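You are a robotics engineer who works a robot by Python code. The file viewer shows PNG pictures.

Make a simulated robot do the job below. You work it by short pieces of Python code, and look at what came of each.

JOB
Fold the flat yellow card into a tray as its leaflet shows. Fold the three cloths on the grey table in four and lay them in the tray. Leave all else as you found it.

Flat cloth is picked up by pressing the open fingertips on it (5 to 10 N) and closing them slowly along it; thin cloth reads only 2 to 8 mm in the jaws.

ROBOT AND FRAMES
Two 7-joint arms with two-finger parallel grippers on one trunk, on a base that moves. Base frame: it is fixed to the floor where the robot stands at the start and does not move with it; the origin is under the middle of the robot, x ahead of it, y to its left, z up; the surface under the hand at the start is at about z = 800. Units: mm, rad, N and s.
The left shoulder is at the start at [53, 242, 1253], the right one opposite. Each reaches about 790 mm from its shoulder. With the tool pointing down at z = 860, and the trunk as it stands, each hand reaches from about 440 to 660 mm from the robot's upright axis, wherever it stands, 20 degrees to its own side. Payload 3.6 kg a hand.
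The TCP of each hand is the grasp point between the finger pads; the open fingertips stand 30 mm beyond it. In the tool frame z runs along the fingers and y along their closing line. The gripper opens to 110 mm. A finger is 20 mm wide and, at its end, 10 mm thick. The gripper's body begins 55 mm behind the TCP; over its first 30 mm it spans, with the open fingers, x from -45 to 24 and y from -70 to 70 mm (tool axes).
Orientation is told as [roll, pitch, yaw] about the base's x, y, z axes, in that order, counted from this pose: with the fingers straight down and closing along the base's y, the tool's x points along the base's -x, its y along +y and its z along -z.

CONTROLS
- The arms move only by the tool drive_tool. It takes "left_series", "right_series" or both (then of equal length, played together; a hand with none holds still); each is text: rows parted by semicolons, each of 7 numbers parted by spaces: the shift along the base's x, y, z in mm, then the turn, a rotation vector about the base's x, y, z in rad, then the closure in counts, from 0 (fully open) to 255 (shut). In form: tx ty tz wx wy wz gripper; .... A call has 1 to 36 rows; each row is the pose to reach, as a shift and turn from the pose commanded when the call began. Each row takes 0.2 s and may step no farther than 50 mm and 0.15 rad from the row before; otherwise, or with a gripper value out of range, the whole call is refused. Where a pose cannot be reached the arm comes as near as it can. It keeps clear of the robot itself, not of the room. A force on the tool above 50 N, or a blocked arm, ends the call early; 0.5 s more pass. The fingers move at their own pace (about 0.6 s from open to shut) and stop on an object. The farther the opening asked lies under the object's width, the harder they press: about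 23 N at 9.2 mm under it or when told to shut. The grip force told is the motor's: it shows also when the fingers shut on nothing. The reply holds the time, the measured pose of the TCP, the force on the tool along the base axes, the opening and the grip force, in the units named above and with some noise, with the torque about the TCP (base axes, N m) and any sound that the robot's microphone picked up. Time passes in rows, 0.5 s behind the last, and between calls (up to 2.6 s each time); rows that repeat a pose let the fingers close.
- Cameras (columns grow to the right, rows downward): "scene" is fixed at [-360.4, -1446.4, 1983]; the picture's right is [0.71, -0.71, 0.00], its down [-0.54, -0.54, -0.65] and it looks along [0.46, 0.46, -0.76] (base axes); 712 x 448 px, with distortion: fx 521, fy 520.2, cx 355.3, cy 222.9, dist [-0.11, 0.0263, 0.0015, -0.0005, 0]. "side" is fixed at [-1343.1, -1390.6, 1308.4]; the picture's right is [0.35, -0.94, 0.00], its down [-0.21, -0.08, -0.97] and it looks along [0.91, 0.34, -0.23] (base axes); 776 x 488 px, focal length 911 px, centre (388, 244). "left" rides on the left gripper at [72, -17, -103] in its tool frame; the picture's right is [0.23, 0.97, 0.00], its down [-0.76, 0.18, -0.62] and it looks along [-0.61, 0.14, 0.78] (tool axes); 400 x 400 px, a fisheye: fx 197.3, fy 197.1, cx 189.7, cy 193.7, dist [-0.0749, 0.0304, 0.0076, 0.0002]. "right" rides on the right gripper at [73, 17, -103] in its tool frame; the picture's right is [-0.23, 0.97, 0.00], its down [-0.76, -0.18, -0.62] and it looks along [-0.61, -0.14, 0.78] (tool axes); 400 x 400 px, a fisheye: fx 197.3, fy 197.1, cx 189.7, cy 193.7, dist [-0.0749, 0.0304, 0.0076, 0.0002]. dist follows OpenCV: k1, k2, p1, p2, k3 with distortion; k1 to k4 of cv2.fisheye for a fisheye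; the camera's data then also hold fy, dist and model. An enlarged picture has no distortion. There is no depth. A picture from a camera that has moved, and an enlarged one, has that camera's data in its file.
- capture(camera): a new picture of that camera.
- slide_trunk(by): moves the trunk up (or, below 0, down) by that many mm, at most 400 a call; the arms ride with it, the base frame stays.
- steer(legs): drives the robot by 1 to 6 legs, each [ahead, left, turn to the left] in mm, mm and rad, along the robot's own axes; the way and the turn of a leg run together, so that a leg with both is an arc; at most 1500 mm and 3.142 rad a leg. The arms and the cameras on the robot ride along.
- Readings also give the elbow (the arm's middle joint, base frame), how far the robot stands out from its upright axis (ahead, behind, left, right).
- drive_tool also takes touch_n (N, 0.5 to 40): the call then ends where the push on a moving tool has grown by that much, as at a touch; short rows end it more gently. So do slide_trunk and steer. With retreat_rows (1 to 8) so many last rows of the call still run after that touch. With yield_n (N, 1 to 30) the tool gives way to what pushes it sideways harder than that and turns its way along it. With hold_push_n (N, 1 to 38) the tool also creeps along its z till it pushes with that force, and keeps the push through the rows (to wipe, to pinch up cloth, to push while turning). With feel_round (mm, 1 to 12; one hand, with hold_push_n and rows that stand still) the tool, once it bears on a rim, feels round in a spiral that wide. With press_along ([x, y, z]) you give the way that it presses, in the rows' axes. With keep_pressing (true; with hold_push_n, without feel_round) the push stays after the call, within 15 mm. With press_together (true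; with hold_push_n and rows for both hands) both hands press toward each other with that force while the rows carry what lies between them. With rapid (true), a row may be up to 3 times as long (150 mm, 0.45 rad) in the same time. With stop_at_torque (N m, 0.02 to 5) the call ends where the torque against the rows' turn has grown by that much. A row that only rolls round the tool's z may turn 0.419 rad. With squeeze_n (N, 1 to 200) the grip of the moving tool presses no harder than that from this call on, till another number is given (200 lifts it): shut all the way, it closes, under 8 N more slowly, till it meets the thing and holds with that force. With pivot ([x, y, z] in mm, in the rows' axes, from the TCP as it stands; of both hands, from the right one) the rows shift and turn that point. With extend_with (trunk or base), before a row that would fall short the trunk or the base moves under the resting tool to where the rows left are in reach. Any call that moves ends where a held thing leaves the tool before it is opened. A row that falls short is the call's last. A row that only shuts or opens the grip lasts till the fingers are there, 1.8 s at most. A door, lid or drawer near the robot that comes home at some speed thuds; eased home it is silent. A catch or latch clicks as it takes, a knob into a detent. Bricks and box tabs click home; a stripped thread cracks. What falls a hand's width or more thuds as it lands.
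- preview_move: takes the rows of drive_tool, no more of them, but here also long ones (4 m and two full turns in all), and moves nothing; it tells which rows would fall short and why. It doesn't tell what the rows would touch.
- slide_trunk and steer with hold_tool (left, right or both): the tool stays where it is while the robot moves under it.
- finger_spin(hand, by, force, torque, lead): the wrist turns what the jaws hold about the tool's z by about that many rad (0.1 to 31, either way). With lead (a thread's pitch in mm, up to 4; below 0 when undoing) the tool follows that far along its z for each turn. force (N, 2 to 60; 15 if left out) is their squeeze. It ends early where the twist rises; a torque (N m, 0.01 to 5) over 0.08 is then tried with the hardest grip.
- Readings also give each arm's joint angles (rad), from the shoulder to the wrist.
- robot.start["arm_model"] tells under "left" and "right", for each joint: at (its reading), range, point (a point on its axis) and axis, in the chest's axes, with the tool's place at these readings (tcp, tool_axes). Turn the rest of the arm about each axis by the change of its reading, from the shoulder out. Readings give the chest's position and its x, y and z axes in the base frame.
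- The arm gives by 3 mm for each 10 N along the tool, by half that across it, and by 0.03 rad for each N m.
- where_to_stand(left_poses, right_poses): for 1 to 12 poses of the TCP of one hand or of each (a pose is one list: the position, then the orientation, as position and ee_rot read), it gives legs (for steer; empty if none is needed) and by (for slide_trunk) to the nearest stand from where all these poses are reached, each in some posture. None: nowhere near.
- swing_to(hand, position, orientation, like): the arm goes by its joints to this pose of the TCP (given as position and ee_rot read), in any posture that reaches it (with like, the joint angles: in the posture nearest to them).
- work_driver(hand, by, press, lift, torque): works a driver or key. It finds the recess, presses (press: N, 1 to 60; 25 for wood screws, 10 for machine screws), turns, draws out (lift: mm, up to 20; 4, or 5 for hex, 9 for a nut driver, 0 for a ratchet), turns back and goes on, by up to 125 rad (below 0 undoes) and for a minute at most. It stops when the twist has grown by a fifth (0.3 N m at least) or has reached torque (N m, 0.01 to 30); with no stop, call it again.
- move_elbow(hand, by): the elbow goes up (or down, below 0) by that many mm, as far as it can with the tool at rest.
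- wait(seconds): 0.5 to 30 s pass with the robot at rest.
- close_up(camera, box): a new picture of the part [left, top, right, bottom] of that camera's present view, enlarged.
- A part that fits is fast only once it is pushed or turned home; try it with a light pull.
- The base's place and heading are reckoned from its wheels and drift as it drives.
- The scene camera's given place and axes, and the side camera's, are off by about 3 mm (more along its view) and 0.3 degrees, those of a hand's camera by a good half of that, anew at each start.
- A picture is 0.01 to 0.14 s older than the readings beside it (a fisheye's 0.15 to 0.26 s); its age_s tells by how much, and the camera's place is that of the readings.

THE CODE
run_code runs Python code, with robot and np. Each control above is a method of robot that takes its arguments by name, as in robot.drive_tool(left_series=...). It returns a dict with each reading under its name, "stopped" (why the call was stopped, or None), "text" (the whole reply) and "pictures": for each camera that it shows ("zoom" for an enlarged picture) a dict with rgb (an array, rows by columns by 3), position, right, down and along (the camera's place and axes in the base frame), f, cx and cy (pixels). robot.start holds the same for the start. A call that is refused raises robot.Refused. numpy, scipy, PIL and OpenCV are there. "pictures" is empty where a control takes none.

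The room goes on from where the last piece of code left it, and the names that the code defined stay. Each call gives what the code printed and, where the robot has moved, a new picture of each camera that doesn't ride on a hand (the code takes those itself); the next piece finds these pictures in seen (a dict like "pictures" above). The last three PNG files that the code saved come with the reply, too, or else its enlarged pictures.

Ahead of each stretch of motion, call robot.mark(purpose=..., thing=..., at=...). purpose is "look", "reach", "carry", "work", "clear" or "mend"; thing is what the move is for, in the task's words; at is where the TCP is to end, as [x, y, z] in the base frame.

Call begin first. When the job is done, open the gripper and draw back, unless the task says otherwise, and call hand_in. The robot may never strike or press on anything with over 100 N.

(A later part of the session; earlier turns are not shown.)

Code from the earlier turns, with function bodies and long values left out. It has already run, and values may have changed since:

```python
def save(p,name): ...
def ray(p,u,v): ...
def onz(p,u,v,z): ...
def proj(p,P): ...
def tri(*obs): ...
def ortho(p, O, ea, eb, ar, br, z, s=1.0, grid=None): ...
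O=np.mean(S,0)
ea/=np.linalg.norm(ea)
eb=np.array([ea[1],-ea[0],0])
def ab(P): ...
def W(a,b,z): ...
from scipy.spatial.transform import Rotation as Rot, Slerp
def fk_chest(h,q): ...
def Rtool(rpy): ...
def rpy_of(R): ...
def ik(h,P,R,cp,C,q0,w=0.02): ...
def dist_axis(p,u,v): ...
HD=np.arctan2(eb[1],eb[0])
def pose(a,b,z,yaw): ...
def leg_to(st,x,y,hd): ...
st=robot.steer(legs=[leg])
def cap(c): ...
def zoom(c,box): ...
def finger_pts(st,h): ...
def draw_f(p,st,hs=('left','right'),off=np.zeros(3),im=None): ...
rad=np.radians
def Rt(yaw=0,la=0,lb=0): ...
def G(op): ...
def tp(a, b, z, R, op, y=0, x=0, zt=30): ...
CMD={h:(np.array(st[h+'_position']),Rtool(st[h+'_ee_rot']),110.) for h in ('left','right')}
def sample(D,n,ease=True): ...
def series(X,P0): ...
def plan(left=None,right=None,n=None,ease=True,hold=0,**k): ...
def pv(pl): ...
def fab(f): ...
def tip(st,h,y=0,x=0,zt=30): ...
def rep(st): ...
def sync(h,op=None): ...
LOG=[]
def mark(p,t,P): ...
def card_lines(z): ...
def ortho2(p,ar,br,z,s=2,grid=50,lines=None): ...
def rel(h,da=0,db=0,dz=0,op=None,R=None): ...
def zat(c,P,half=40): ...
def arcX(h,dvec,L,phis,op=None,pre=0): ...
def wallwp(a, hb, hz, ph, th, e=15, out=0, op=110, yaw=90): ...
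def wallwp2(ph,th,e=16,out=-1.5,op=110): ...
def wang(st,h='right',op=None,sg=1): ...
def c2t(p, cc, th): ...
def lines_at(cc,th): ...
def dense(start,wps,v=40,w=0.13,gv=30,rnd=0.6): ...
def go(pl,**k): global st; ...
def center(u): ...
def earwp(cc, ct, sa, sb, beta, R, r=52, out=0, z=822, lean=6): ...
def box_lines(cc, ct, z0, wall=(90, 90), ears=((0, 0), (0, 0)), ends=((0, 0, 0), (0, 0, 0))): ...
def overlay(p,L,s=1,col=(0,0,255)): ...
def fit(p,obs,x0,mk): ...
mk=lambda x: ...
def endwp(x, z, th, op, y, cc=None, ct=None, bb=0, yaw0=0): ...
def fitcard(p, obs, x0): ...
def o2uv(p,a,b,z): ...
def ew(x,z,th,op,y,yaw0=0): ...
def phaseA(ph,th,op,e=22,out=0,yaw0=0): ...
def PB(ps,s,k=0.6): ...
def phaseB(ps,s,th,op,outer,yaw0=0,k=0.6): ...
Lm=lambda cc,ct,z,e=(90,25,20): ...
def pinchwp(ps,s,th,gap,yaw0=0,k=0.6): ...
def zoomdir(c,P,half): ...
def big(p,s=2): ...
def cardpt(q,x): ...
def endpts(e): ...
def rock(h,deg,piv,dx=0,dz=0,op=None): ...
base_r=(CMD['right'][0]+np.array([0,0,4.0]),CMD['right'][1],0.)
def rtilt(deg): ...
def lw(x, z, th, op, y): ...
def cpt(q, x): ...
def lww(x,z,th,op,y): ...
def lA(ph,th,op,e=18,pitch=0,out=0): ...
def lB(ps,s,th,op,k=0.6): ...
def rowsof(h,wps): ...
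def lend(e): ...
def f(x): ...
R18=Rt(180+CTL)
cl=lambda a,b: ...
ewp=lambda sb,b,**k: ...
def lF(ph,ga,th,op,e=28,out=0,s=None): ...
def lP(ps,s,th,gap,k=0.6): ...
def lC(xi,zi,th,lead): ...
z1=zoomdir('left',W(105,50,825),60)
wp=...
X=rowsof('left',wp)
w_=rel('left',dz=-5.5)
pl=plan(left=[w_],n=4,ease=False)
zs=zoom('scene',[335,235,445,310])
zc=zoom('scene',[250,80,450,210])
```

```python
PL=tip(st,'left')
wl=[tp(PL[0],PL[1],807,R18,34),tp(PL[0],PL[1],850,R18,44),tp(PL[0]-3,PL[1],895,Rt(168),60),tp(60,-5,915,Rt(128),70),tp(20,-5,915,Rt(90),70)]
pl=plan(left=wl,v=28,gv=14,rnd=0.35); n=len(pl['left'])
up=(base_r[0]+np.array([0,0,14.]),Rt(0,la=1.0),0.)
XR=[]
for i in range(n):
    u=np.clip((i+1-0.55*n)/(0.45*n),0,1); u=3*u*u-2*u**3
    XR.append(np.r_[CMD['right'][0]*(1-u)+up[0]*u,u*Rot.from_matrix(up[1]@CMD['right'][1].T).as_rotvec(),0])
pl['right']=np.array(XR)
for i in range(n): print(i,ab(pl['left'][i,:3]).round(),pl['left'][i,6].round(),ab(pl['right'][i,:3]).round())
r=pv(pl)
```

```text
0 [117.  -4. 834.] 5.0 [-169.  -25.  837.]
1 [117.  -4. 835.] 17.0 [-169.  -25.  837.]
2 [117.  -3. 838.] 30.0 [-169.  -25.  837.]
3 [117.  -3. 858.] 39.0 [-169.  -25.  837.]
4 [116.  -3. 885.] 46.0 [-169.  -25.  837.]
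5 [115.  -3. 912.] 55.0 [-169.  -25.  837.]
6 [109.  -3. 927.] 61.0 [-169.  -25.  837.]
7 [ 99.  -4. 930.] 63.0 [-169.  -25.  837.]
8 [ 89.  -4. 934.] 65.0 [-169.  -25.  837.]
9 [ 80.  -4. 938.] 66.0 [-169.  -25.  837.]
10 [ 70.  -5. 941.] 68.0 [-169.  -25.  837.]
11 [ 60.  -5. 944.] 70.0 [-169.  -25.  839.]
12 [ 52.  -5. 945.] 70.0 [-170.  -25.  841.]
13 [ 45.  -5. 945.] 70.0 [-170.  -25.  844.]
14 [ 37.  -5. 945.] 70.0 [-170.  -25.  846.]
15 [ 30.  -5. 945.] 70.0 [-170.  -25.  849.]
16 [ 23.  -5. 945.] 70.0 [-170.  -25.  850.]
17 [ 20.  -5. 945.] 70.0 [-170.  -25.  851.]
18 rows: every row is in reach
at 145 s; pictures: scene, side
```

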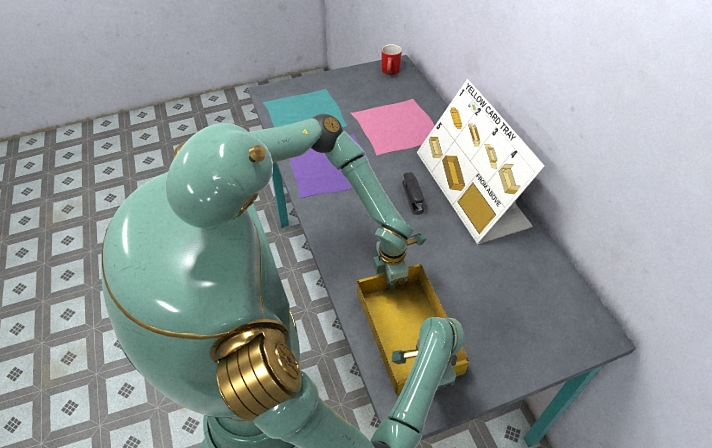

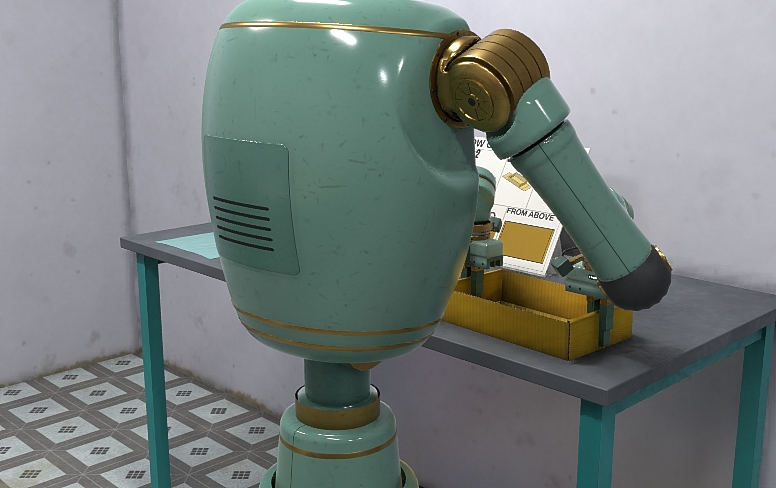

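```python
mark('clear','yellow tray (left end)',pl['left'][-1,:3])
go(pl,squeeze_n=200)
save(big(zoom('scene',[335,235,485,400]),1.5),'a.png')
def steer_to(a,b):
    global st
    T=W(a,b,0); before={h:(np.array(st[h+'_position']),Rtool(st[h+'_ee_rot'])) for h in CMD}
    st=robot.steer(legs=[leg_to(st,T[0],T[1],HD)]); LOG.append(st)
    for h in CMD: sync(h)
    rep(st); print('base',ab(list(st['robot x, y, heading'][:2])+[0]),np.degrees(st['robot x, y, heading'][2]-HD))
mark('carry','yellow tray',W(155,-25,851))
steer_to(340,-434)
save(big(zoom('scene',[280,150,480,330]),1.5),'b.png')
```

```text
t 149.4 stopped: None
  left tip [ 19.63  -4.57 915.  ] rpy [ 0.4 -0.2 90.1] F(a,b,z) [ 0.54 -0.02  0.5 ] T [-0.01 -0.08  0.  ] op 71.0 gf 0.1
  right tip [-169.81  -26.57  820.2 ] rpy [ 0.5  0.1 -0.1] F(a,b,z) [ 0.03  0.31 -0.8 ] T [ 0.05 -0.11  0.  ] op 9.1 gf 22.8
  > left joints allow a turn about the tool's z of: [2.443, -4.014]
  > right joints allow a turn about the tool's z of: [1.745, -4.538]
  > stops so far: 2, the hardest at 63 N
t 151.8 stopped: None
  left tip [347.64  -3.48 915.3 ] rpy [ 0.4 -0.2 90.5] F(a,b,z) [ 0.41 -0.3   0.3 ] T [-0.04 -0.06  0.  ] op 71.0 gf 0.1
  right tip [157.51 -23.19 820.6 ] rpy [0.5 0.1 0.4] F(a,b,z) [-0.06  0.36 -0.7 ] T [ 0.05 -0.1   0.01] op 9.1 gf 22.7
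  > stops so far: 2, the hardest at 63 N
base [ 337.3  -441.56    0.  ] 0.16148040298985522
at 152 s; pictures: scene, side, a.png, b.png
```

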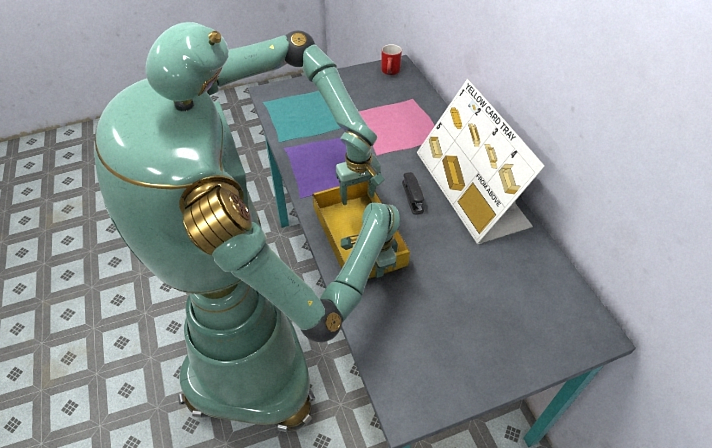

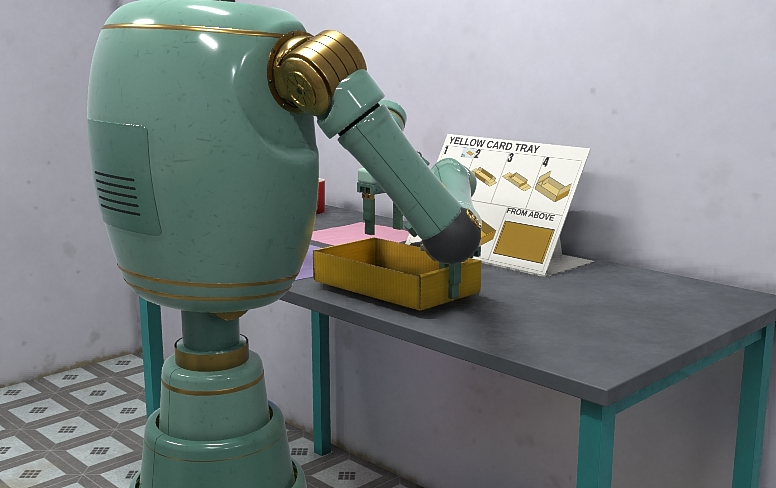

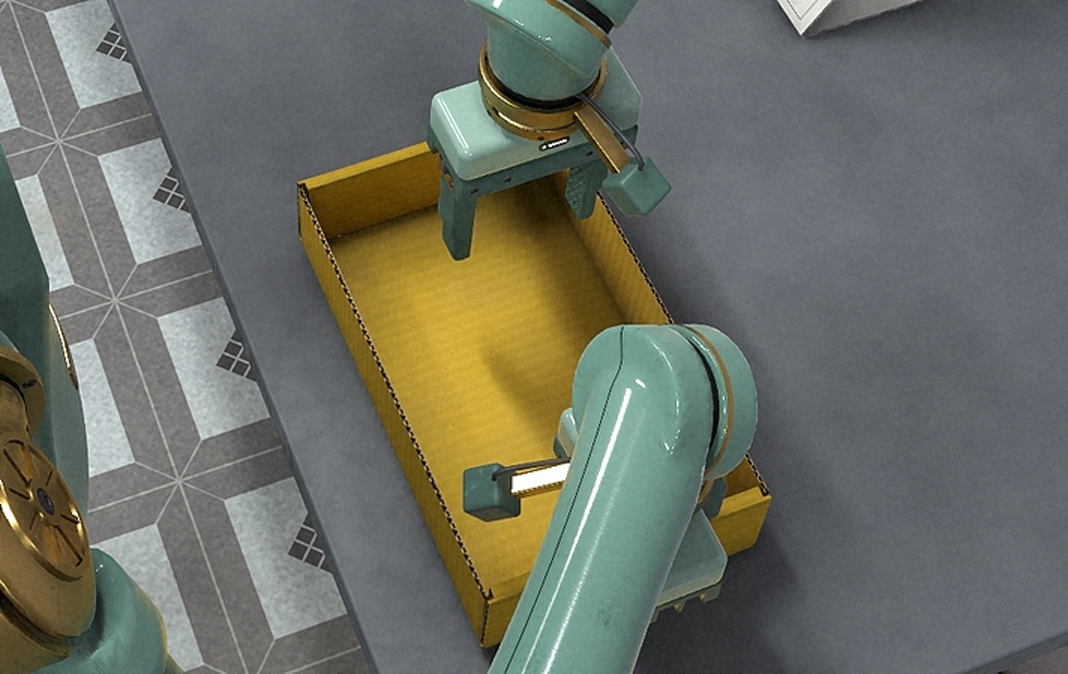

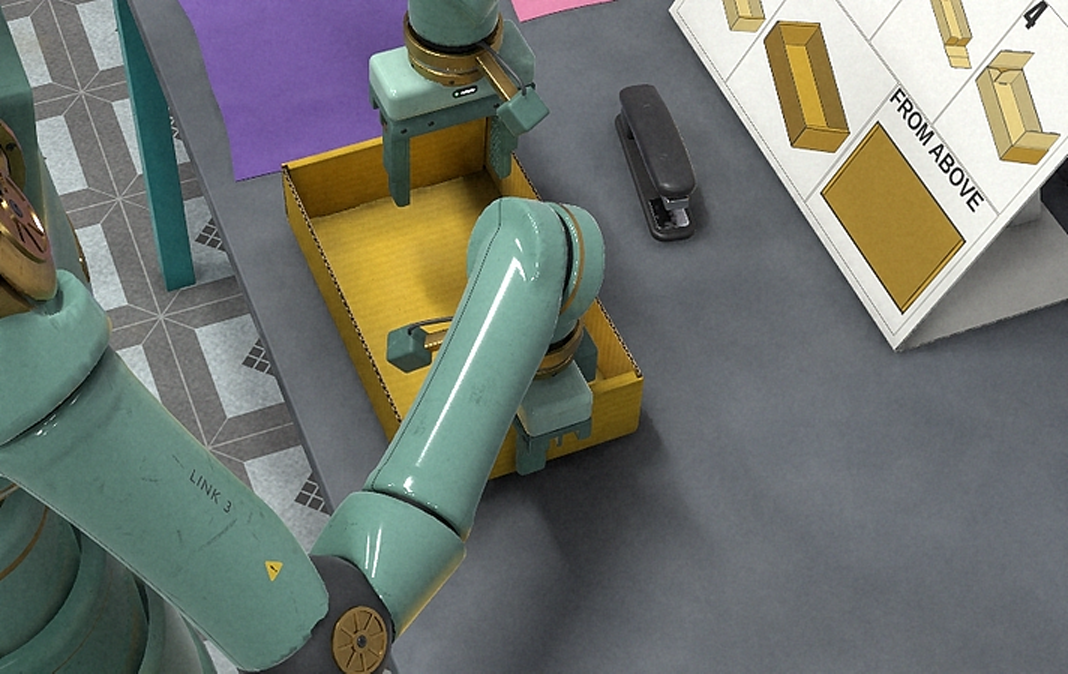

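```python
PR=tip(st,'right'); Rr=Rt(0.4,la=0.1)
mark('carry','yellow tray',W(PR[0],PR[1],837.5))
go(plan(right=[tp(PR[0],PR[1],807.3,Rr,0)],n=3))
PL=tip(st,'left')
wr=[tp(PR[0],PR[1],807.8,Rr,34),tp(PR[0],PR[1],850,Rr,44),tp(PR[0]-2,PR[1],890,Rt(10),60),tp(120,-12,895,Rt(55),70),tp(95,-8,892,Rt(87),70)]
pl=plan(right=wr,left=[tp(330,0,905,Rt(89),70),tp(285,3,892,Rt(87),70)],v=28,gv=14,rnd=0.35)
r=pv(pl)
mark('clear','yellow tray',pl['right'][-1,:3]); go(pl)
save(big(zoom('scene',[290,160,440,290]),1.5),'a.png')
mark('reach','purple cloth',W(540,-8,922))
steer_to(782,-432)
zc=zoom('scene',[250,80,450,290]); 
save(ortho(zc,O,ea,eb,(100,1120),(-190,460),797,1.3,50),'b.png')
```

```text
t 152.9 stopped: None
  left tip [347.9   -3.38 915.3 ] rpy [ 0.4 -0.2 90.5] F(a,b,z) [0.45 0.02 0.4 ] T [-0.   -0.05 -0.01] op 71.0 gf 0.1
  right tip [157.4  -22.99 808.  ] rpy [0.4 0.  0.4] F(a,b,z) [ 0.4   0.15 -0.1 ] T [0.09 0.01 0.04] op 9.1 gf 22.7
  > right joints allow a turn about the tool's z of: [1.92, -4.538]
  > stops so far: 2, the hardest at 63 N
18 rows: every row is in reach
t 157.6 stopped: None
  left tip [285.09   3.78 891.8 ] rpy [-0.1 -0.2 86.9] F(a,b,z) [ 0.55 -0.25  0.3 ] T [-0.04 -0.08  0.  ] op 71.0 gf 0.1
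  right tip [ 96.    -8.11 892.6 ] rpy [ 0.2 -0.3 86.8] F(a,b,z) [0.03 0.31 0.  ] T [ 0.04 -0.01  0.01] op 70.1 gf 0.1
  > left joints allow a turn about the tool's z of: [2.269, -4.014]
  > right joints allow a turn about the tool's z of: [2.967, -3.316]
  > stops so far: 2, the hardest at 63 N
t 160.8 stopped: None
  left tip [728.55  12.76 891.7 ] rpy [-0.1  0.  86.7] F(a,b,z) [ 0.64 -0.29  0.3 ] T [-0.06 -0.07  0.  ] op 71.0 gf 0.1
  right tip [539.15   0.73 892.7 ] rpy [ 0.2 -0.3 86.5] F(a,b,z) [ 0.31  0.19 -0.1 ] T [ 0.05 -0.03  0.  ] op 70.1 gf 0.1
  > stops so far: 2, the hardest at 63 N
base [ 780.37 -431.69    0.  ] 0.10418462347677285
at 161 s; pictures: scene, side, a.png, b.png
```

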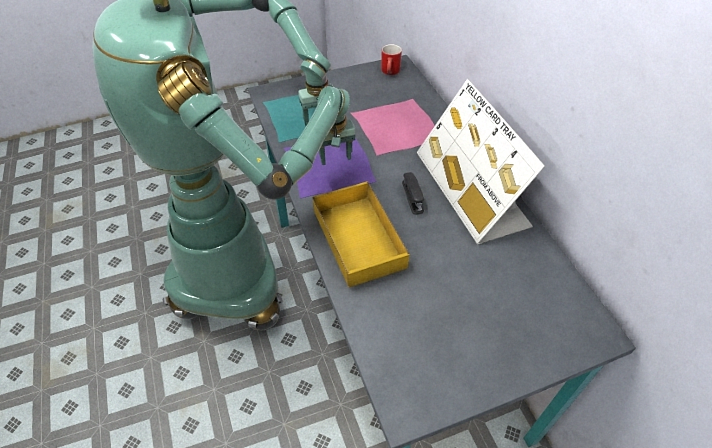

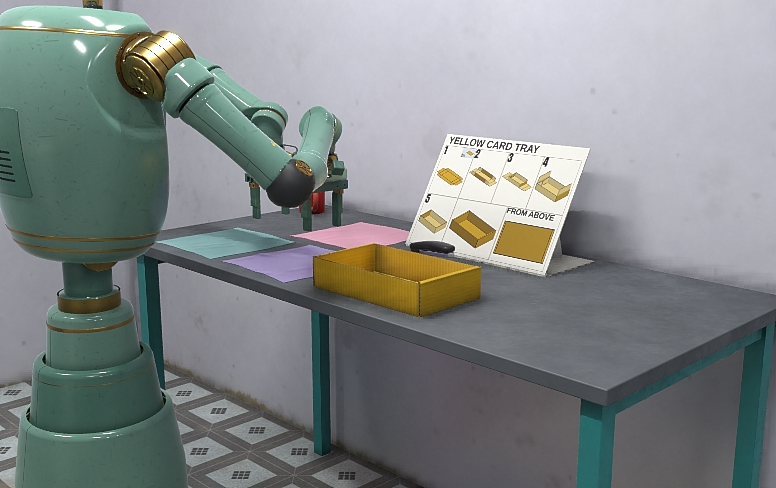

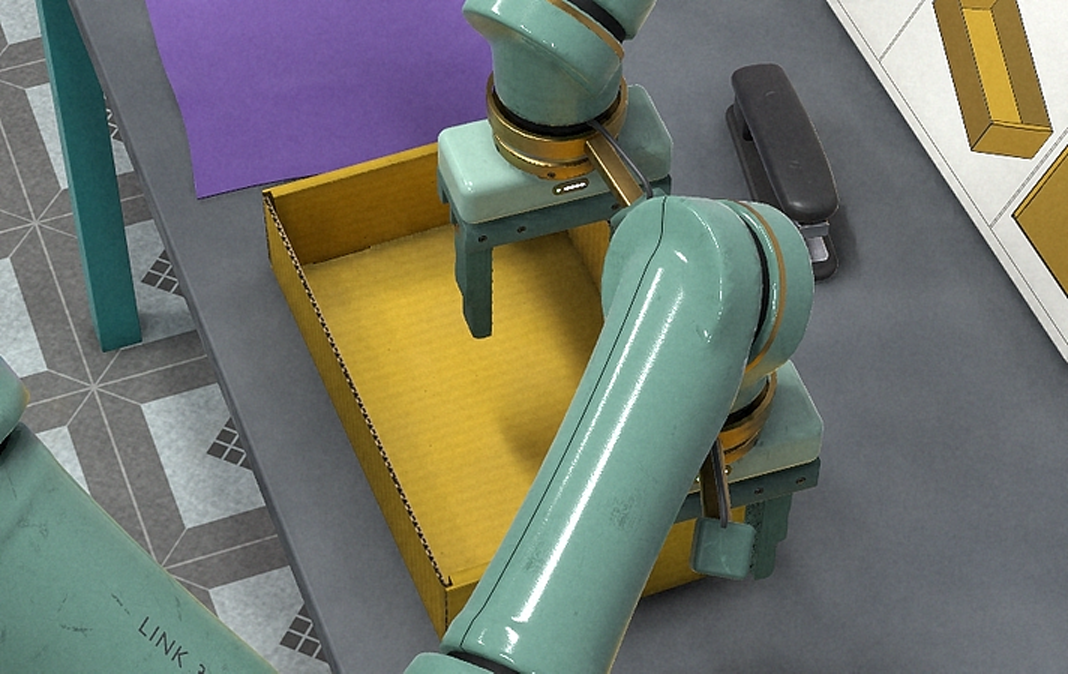

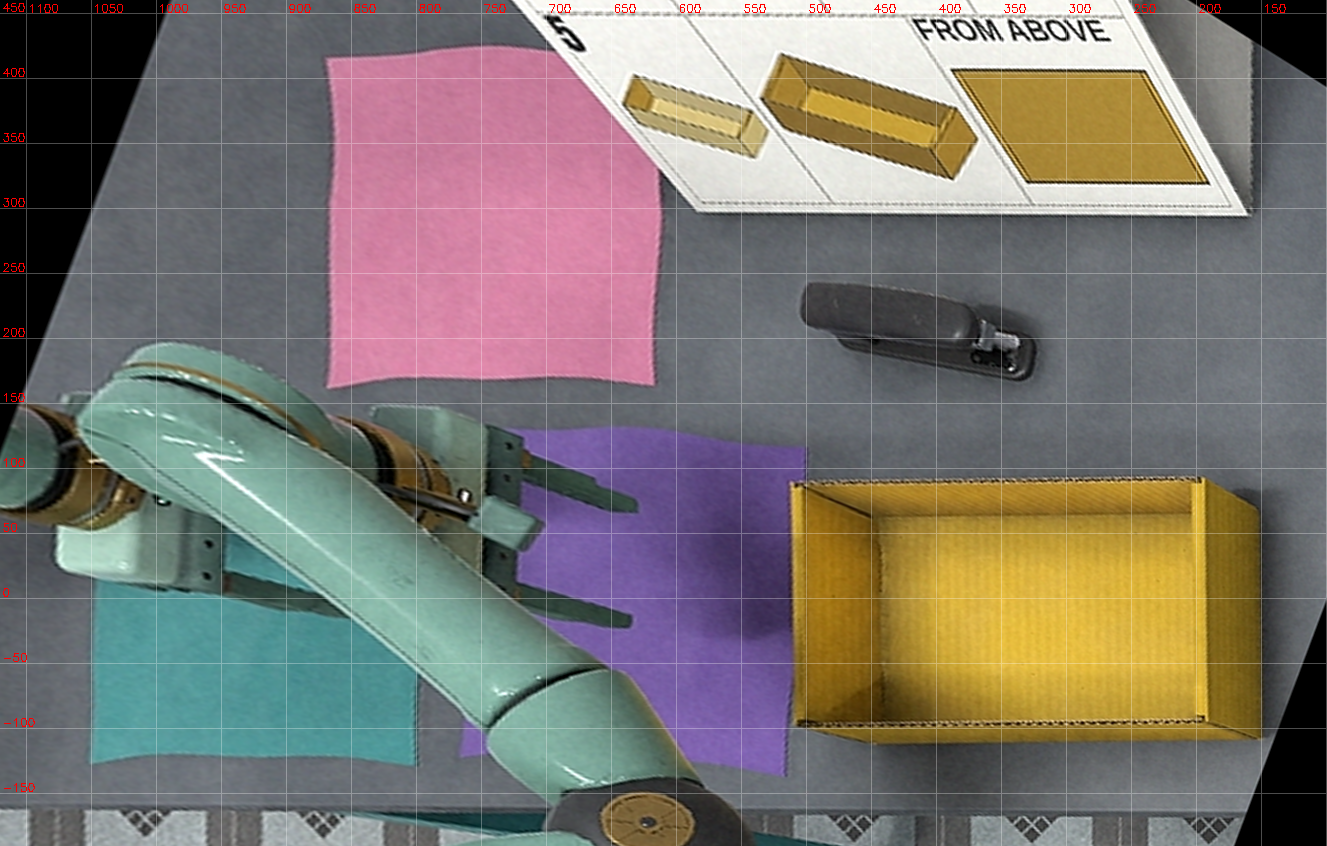

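```python
pl_=cap('left');pr_=cap('right')
save(np.hstack([ortho2(pl_,(440,840),(-190,200),800,1.8,50),ortho2(pr_,(380,780),(-190,200),801,1.8,50)]),'a.png')
save(np.hstack([big(pl_,1.6),big(pr_,1.6)]),'b.png')
save(big(zoom('side',[140,195,440,320]),1.7),'c.png')
```

```text
at 161 s; pictures: a.png, b.png, c.png
```

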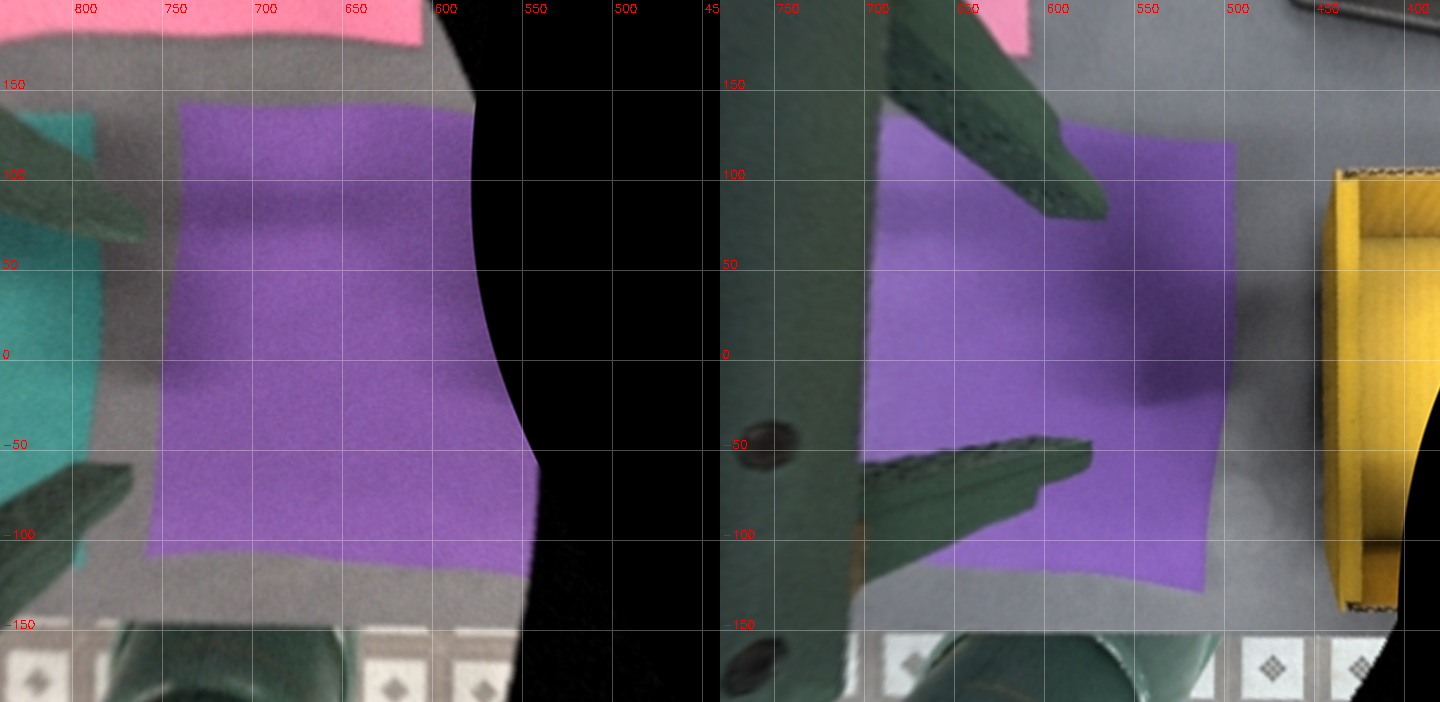

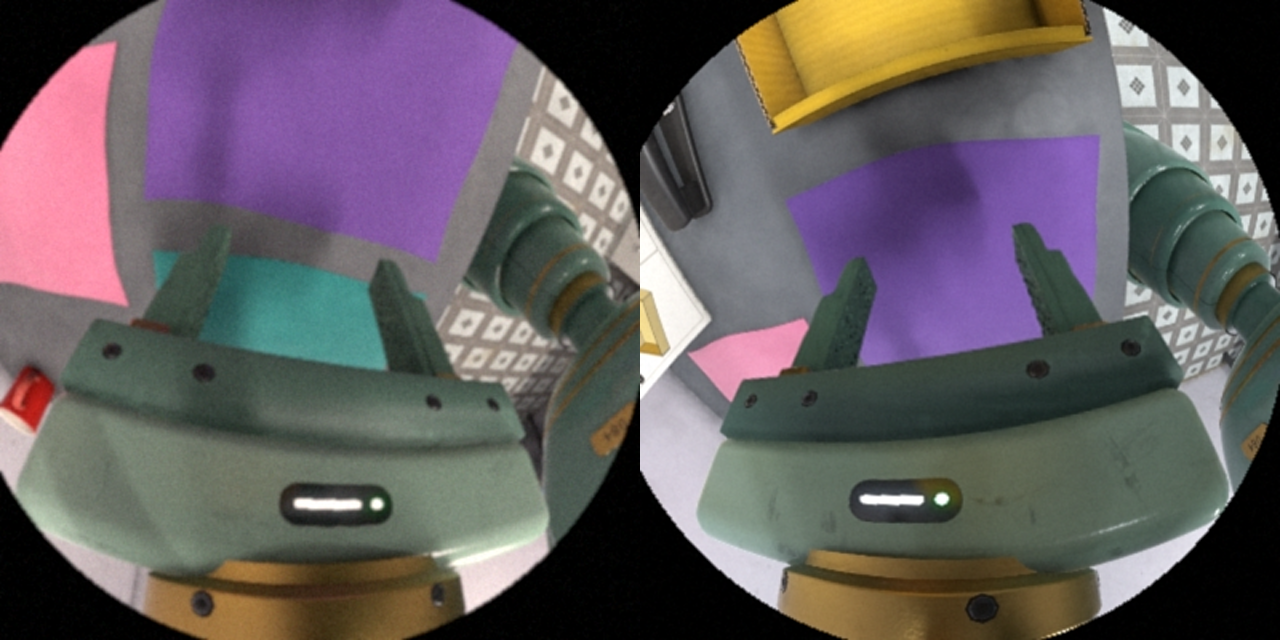

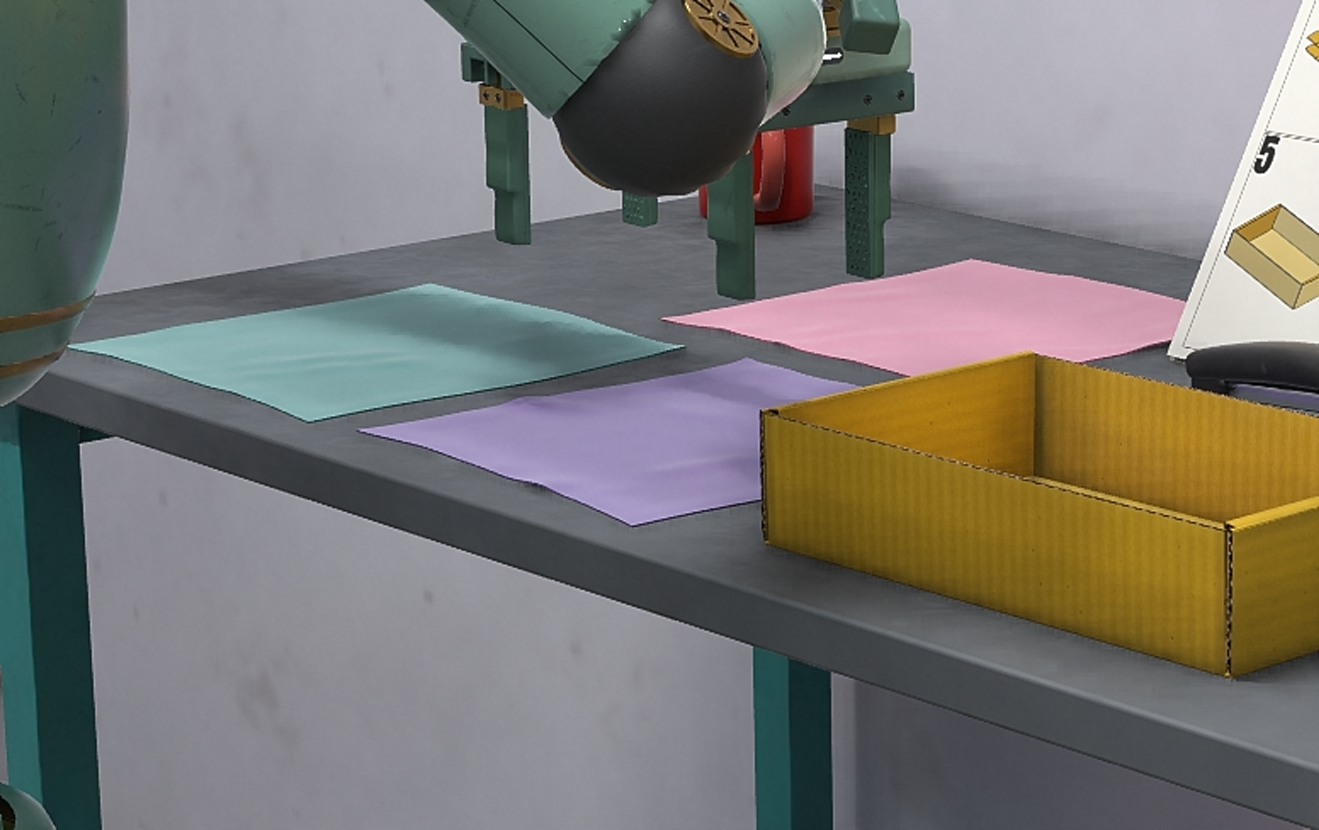

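```python
Rc=Rt(86.7)
def pinch(hs,op,F=7,pre=3,nclose=8,post=1):
    ops=[op]*pre+list(np.linspace(op,0,nclose+1)[1:])+[0]*post
    return go({h:np.array([np.r_[CMD[h][0],0,0,0,o] for o in ops]) for h in hs},hold_push_n=F)
pl=plan(left=[tp(722,14.9,830,Rc,56),tp(721.5,14.9,804,Rc,56)],right=[tp(531,-2.4,830,Rc,56),tp(530.5,-2.4,805,Rc,56)],v=[28,16],rnd=0.3)
mark('reach','purple cloth',pl['right'][-1,:3]); go(pl)
mark('work','purple cloth',pl['right'][-1,:3]); pinch(('left','right'),56)
pl_=cap('left');pr_=cap('right')
save(np.hstack([big(pl_,1.6),big(pr_,1.6)]),'b.png')
save(big(zoom('side',[200,205,380,300]),1.5),'c.png')
```

```text
t 162.5 stopped: None
  left tip [720.52  14.7  804.1 ] rpy [ 0.  -0.1 86.6] F(a,b,z) [ 0.55 -0.25  0.  ] T [-0.06 -0.08  0.01] op 55.0 gf 0.1
  right tip [529.55  -2.38 804.7 ] rpy [ 0.1 -0.2 86.5] F(a,b,z) [0.12 0.27 0.  ] T [ 0.05 -0.02  0.01] op 55.0 gf 0.1
  > left joints allow a turn about the tool's z of: [2.269, -4.014]
  > right joints allow a turn about the tool's z of: [3.665, -2.793]
  > stops so far: 2, the hardest at 63 N
t 175.9 stopped: None
  left tip [720.19  14.79 799.9 ] rpy [-0.3 -0.2 86.7] F(a,b,z) [ 0.67 -0.96  7.8 ] T [-0.04 -0.01  0.  ] op 3.0 gf 19.3
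  right tip [530.27  -2.62 800.  ] rpy [-0.1 -0.2 86.8] F(a,b,z) [1.56 0.06 5.8 ] T [ 0.06 -0.05 -0.01] op 3.0 gf 20.0
  > left joints allow a turn about the tool's z of: [2.269, -3.84]
  > right joints allow a turn about the tool's z of: [3.665, -2.793]
  > stops so far: 2, the hardest at 63 N
at 176 s; pictures: scene, side, b.png, c.png
```

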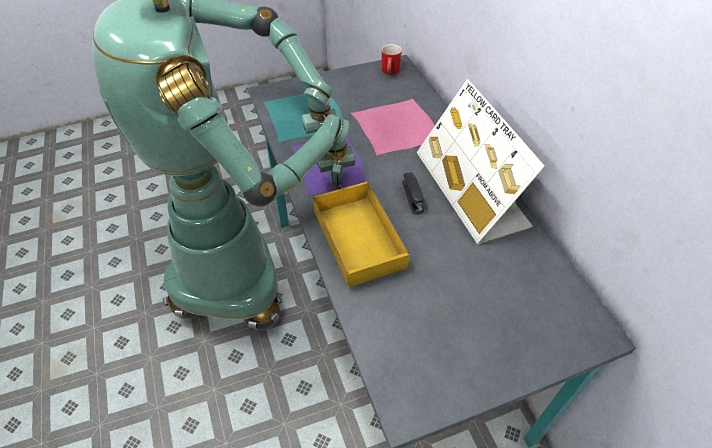

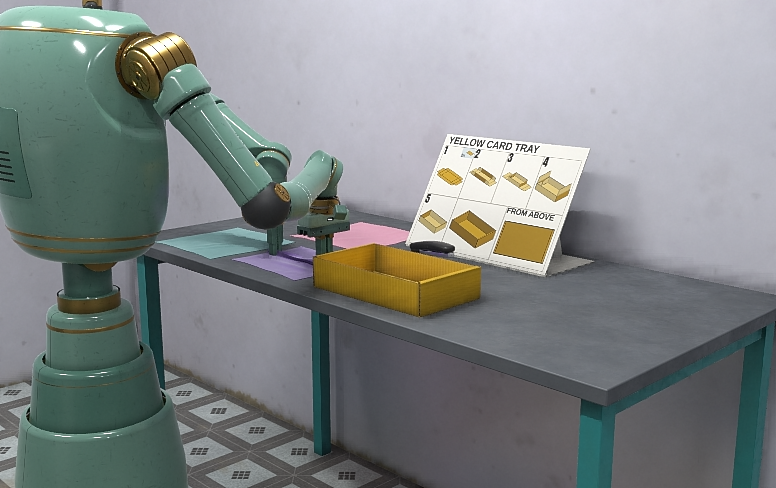

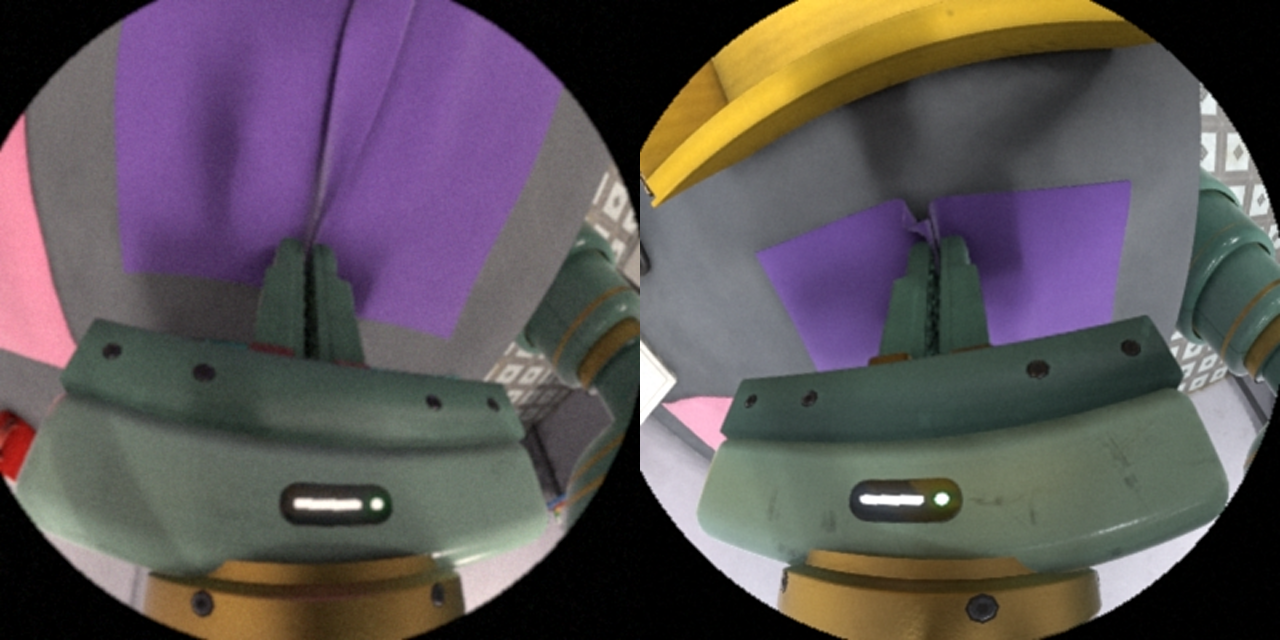

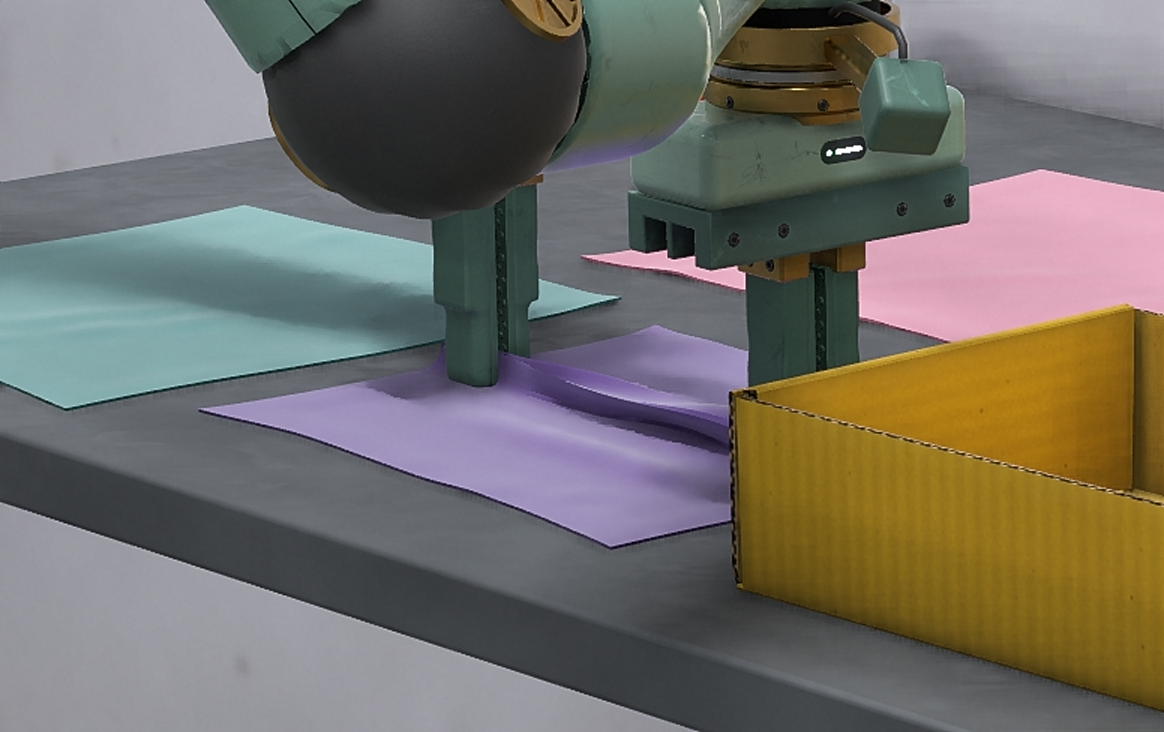

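```python
PL=tip(st,'left');PR=tip(st,'right')
for h in ('left','right'): CMD[h]=(CMD[h][0]-np.array([0,0,1.5]),Rc,0.)
def both(db,z,lb=0,op=0,spread=0):
    R=Rot.from_rotvec([0,0,rad(CTc)]).as_matrix()@Rt(90,lb=lb); d=c2t((0,db),(0,0),CTc); s_=c2t((spread/2,0),(0,0),CTc)
    return tp(PL[0]+d[0]+s_[0],PL[1]+d[1]+s_[1],z,R,op),tp(PR[0]+d[0]-s_[0],PR[1]+d[1]-s_[1],z+0.3,R,op)
def bplan(seq,**k): return plan(left=[s_[0] for s_ in seq],right=[s_[1] for s_ in seq],**k)
CTc=-3.3
pl=bplan([both(8,850),both(35,900),both(55,918)],v=20,rnd=0.4)
r=pv(pl)
mark('work','purple cloth (fold in half)',pl['right'][-1,:3]); go(pl)
pl_=cap('left');pr_=cap('right')
save(np.hstack([big(pl_,1.6),big(pr_,1.6)]),'b.png')
save(big(zoom('side',[220,190,400,300]),1.5),'c.png')
save(big(zoom('scene',[290,120,410,205]),1.5),'a.png')
```

```text
9 rows: every row is in reach
t 178.2 stopped: None
  left tip [717.5   69.95 916.8 ] rpy [ 0.  -0.3 86.7] F(a,b,z) [-0.26 -0.1  -0.1 ] T [-0.02 -0.05  0.  ] op 3.0 gf 19.6
  right tip [527.34  52.06 917.2 ] rpy [ 0.  -0.1 86.9] F(a,b,z) [0.71 0.12 0.  ] T [ 0.02 -0.01  0.  ] op 3.0 gf 19.7
  > left joints allow a turn about the tool's z of: [2.094, -4.014]
  > right joints allow a turn about the tool's z of: [2.967, -3.142]
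  > stops so far: 2, the hardest at 63 N
at 179 s; pictures: scene, side, b.png, c.png, a.png
```

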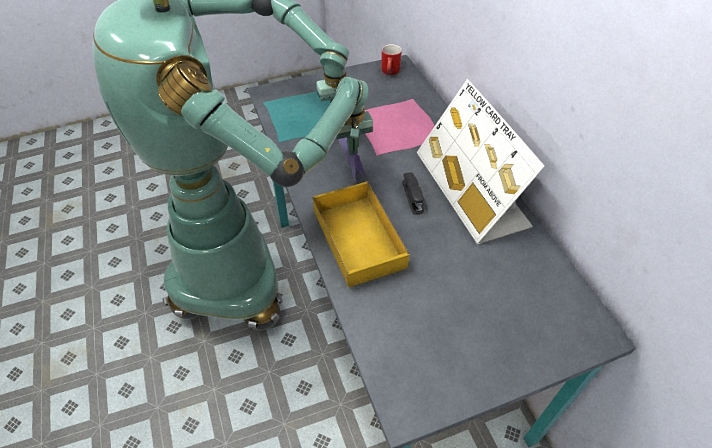

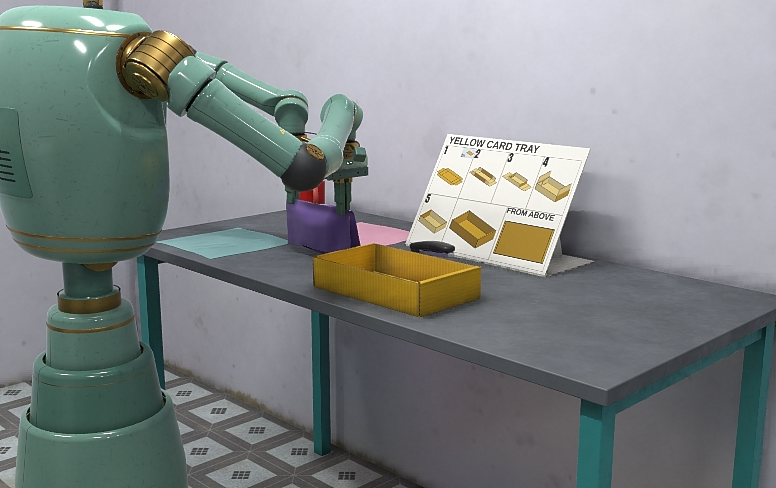

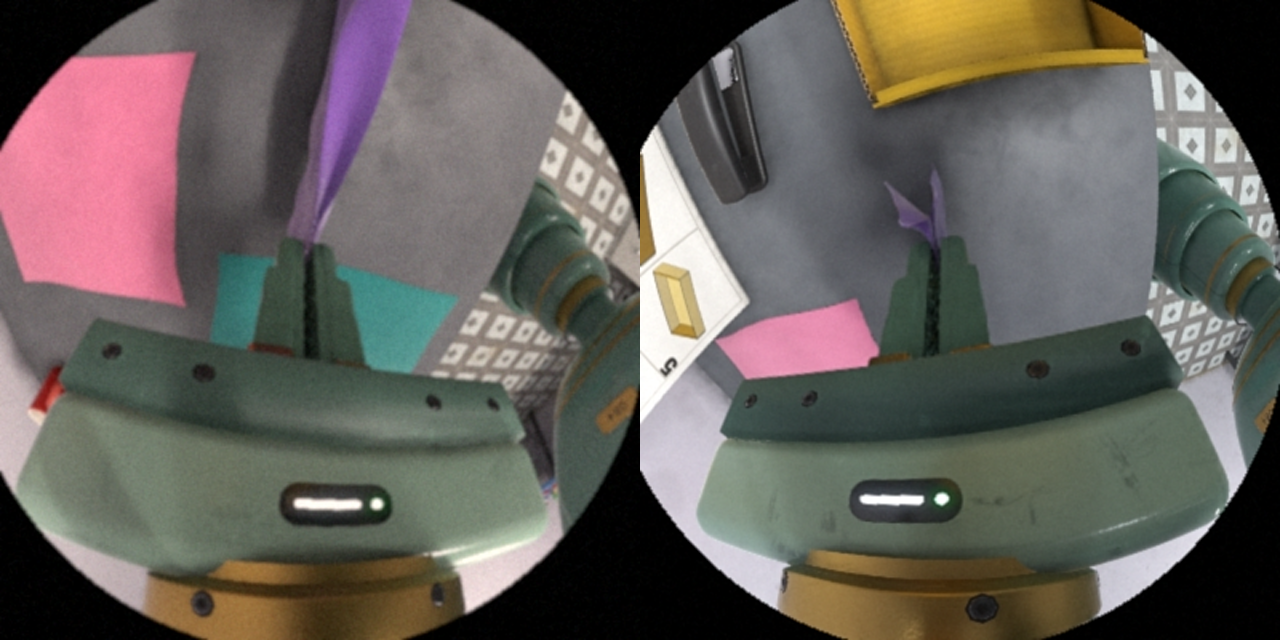

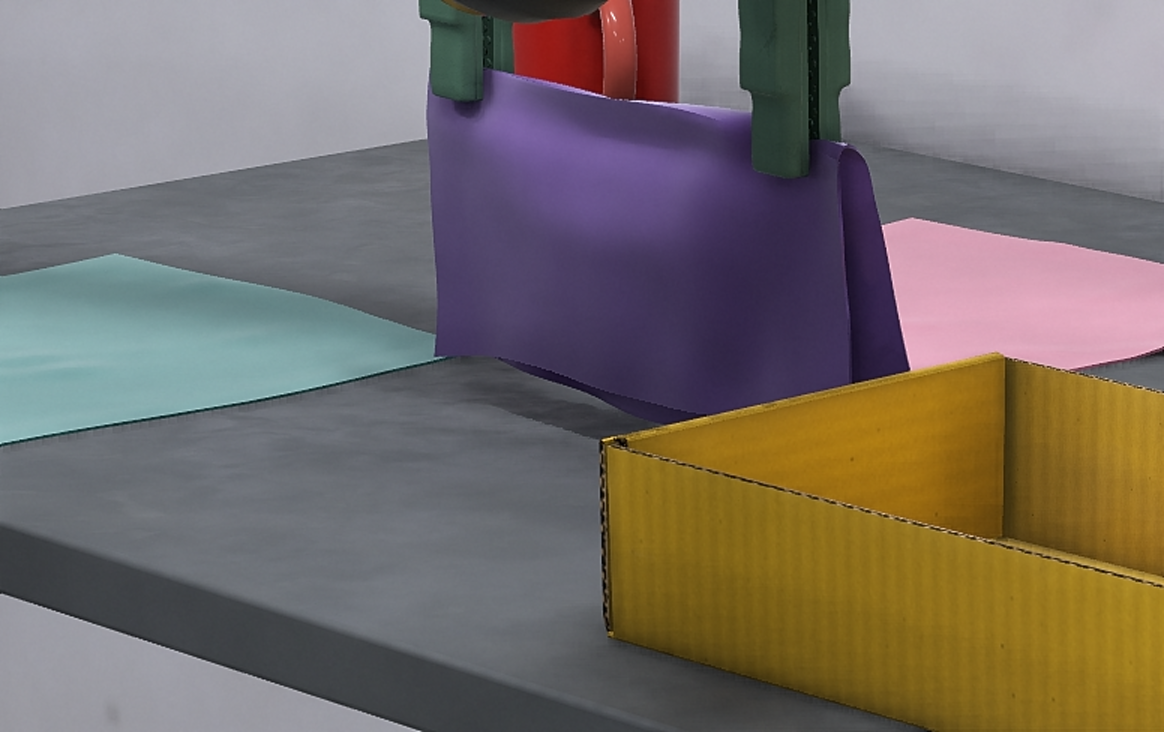

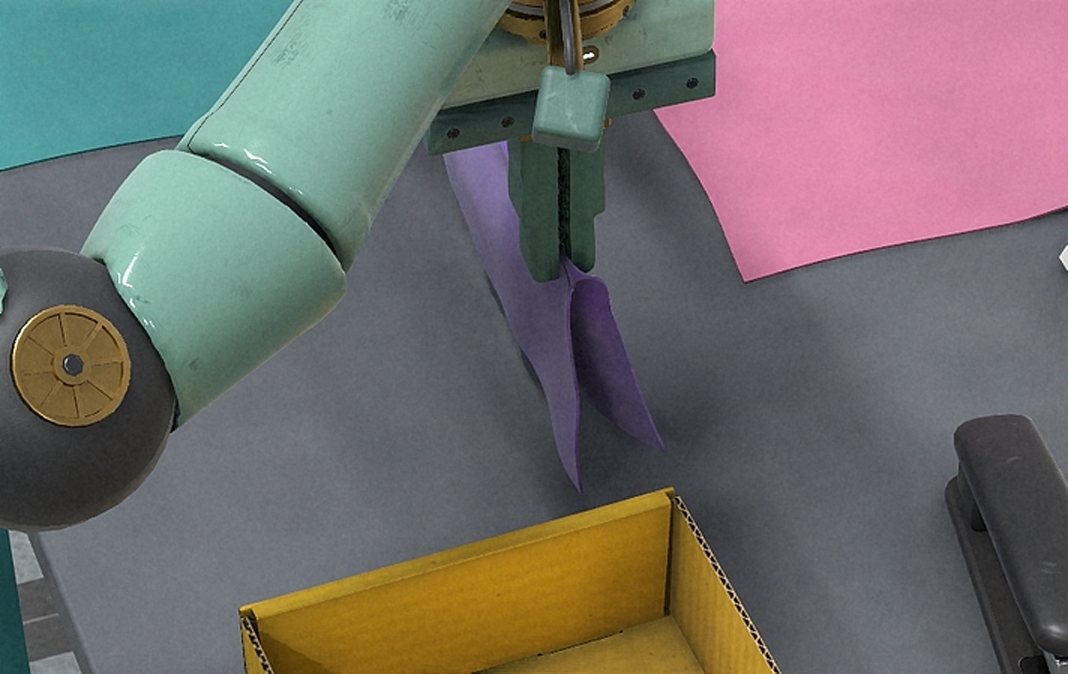

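```python
seq=[both(42,906,2),both(15,893,7),both(-15,872,14),both(-45,845,22),both(-68,823,28),both(-80,814,30)]
pl=bplan(seq,v=18,rnd=0.3)
r=pv(pl)
if 'every row' in r['text']:
    mark('work','purple cloth (fold in half)',pl['right'][-1,:3]); go(pl)
    save(big(zoom('scene',[280,125,400,210]),1.5),'a.png')
    seq=[both(-81,815,30,26),both(-96,835,30,34),both(-108,862,22,44)]
    pl=bplan(seq,v=16,gv=18,rnd=0.2)
    mark('clear','purple cloth',pl['right'][-1,:3]); go(pl)
    pl_=cap('left');pr_=cap('right')
    save(np.hstack([big(pl_,1.6),big(pr_,1.6)]),'b.png')
    save(big(zoom('side',[200,205,380,300]),1.5),'c.png')
```

```text
12 rows: every row is in reach
t 182.7 stopped: None
  left tip [724.36 -64.54 812.64] rpy [-29.7   0.1  86.6] F(a,b,z) [-1.51 -0.2   0.1 ] T [ 0.01 -0.1  -0.06] op 3.0 gf 19.4
  right tip [534.23 -81.57 812.94] rpy [-30.1  -0.2  86.9] F(a,b,z) [2.54 1.27 0.  ] T [ 0.15 -0.01  0.  ] op 3.0 gf 19.6
  > left joints allow a turn about the tool's z of: [3.491, -2.793]
  > right joints allow a turn about the tool's z of: [2.269, -4.014]
  > stops so far: 2, the hardest at 63 N
resync left [ 1.26  0.16 -2.02]
resync right [-0.87  0.69 -1.42]
t 185.0 stopped: None
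  left tip [727.59 -92.78 860.02] rpy [-22.2   0.1  86.6] F(a,b,z) [ 0.64 -0.29  0.2 ] T [-0.04 -0.08 -0.03] op 45.1 gf 0.0
  right tip [ 535.7  -109.8   860.86] rpy [-21.9  -0.1  86.8] F(a,b,z) [0.42 0.69 0.2 ] T [ 0.1  -0.04 -0.02] op 45.0 gf 0.0
  > left joints allow a turn about the tool's z of: [3.491, -2.967]
  > right joints allow a turn about the tool's z of: [2.269, -3.316]
  > stops so far: 2, the hardest at 63 N
at 185 s; pictures: scene, side, a.png, b.png, c.png
```

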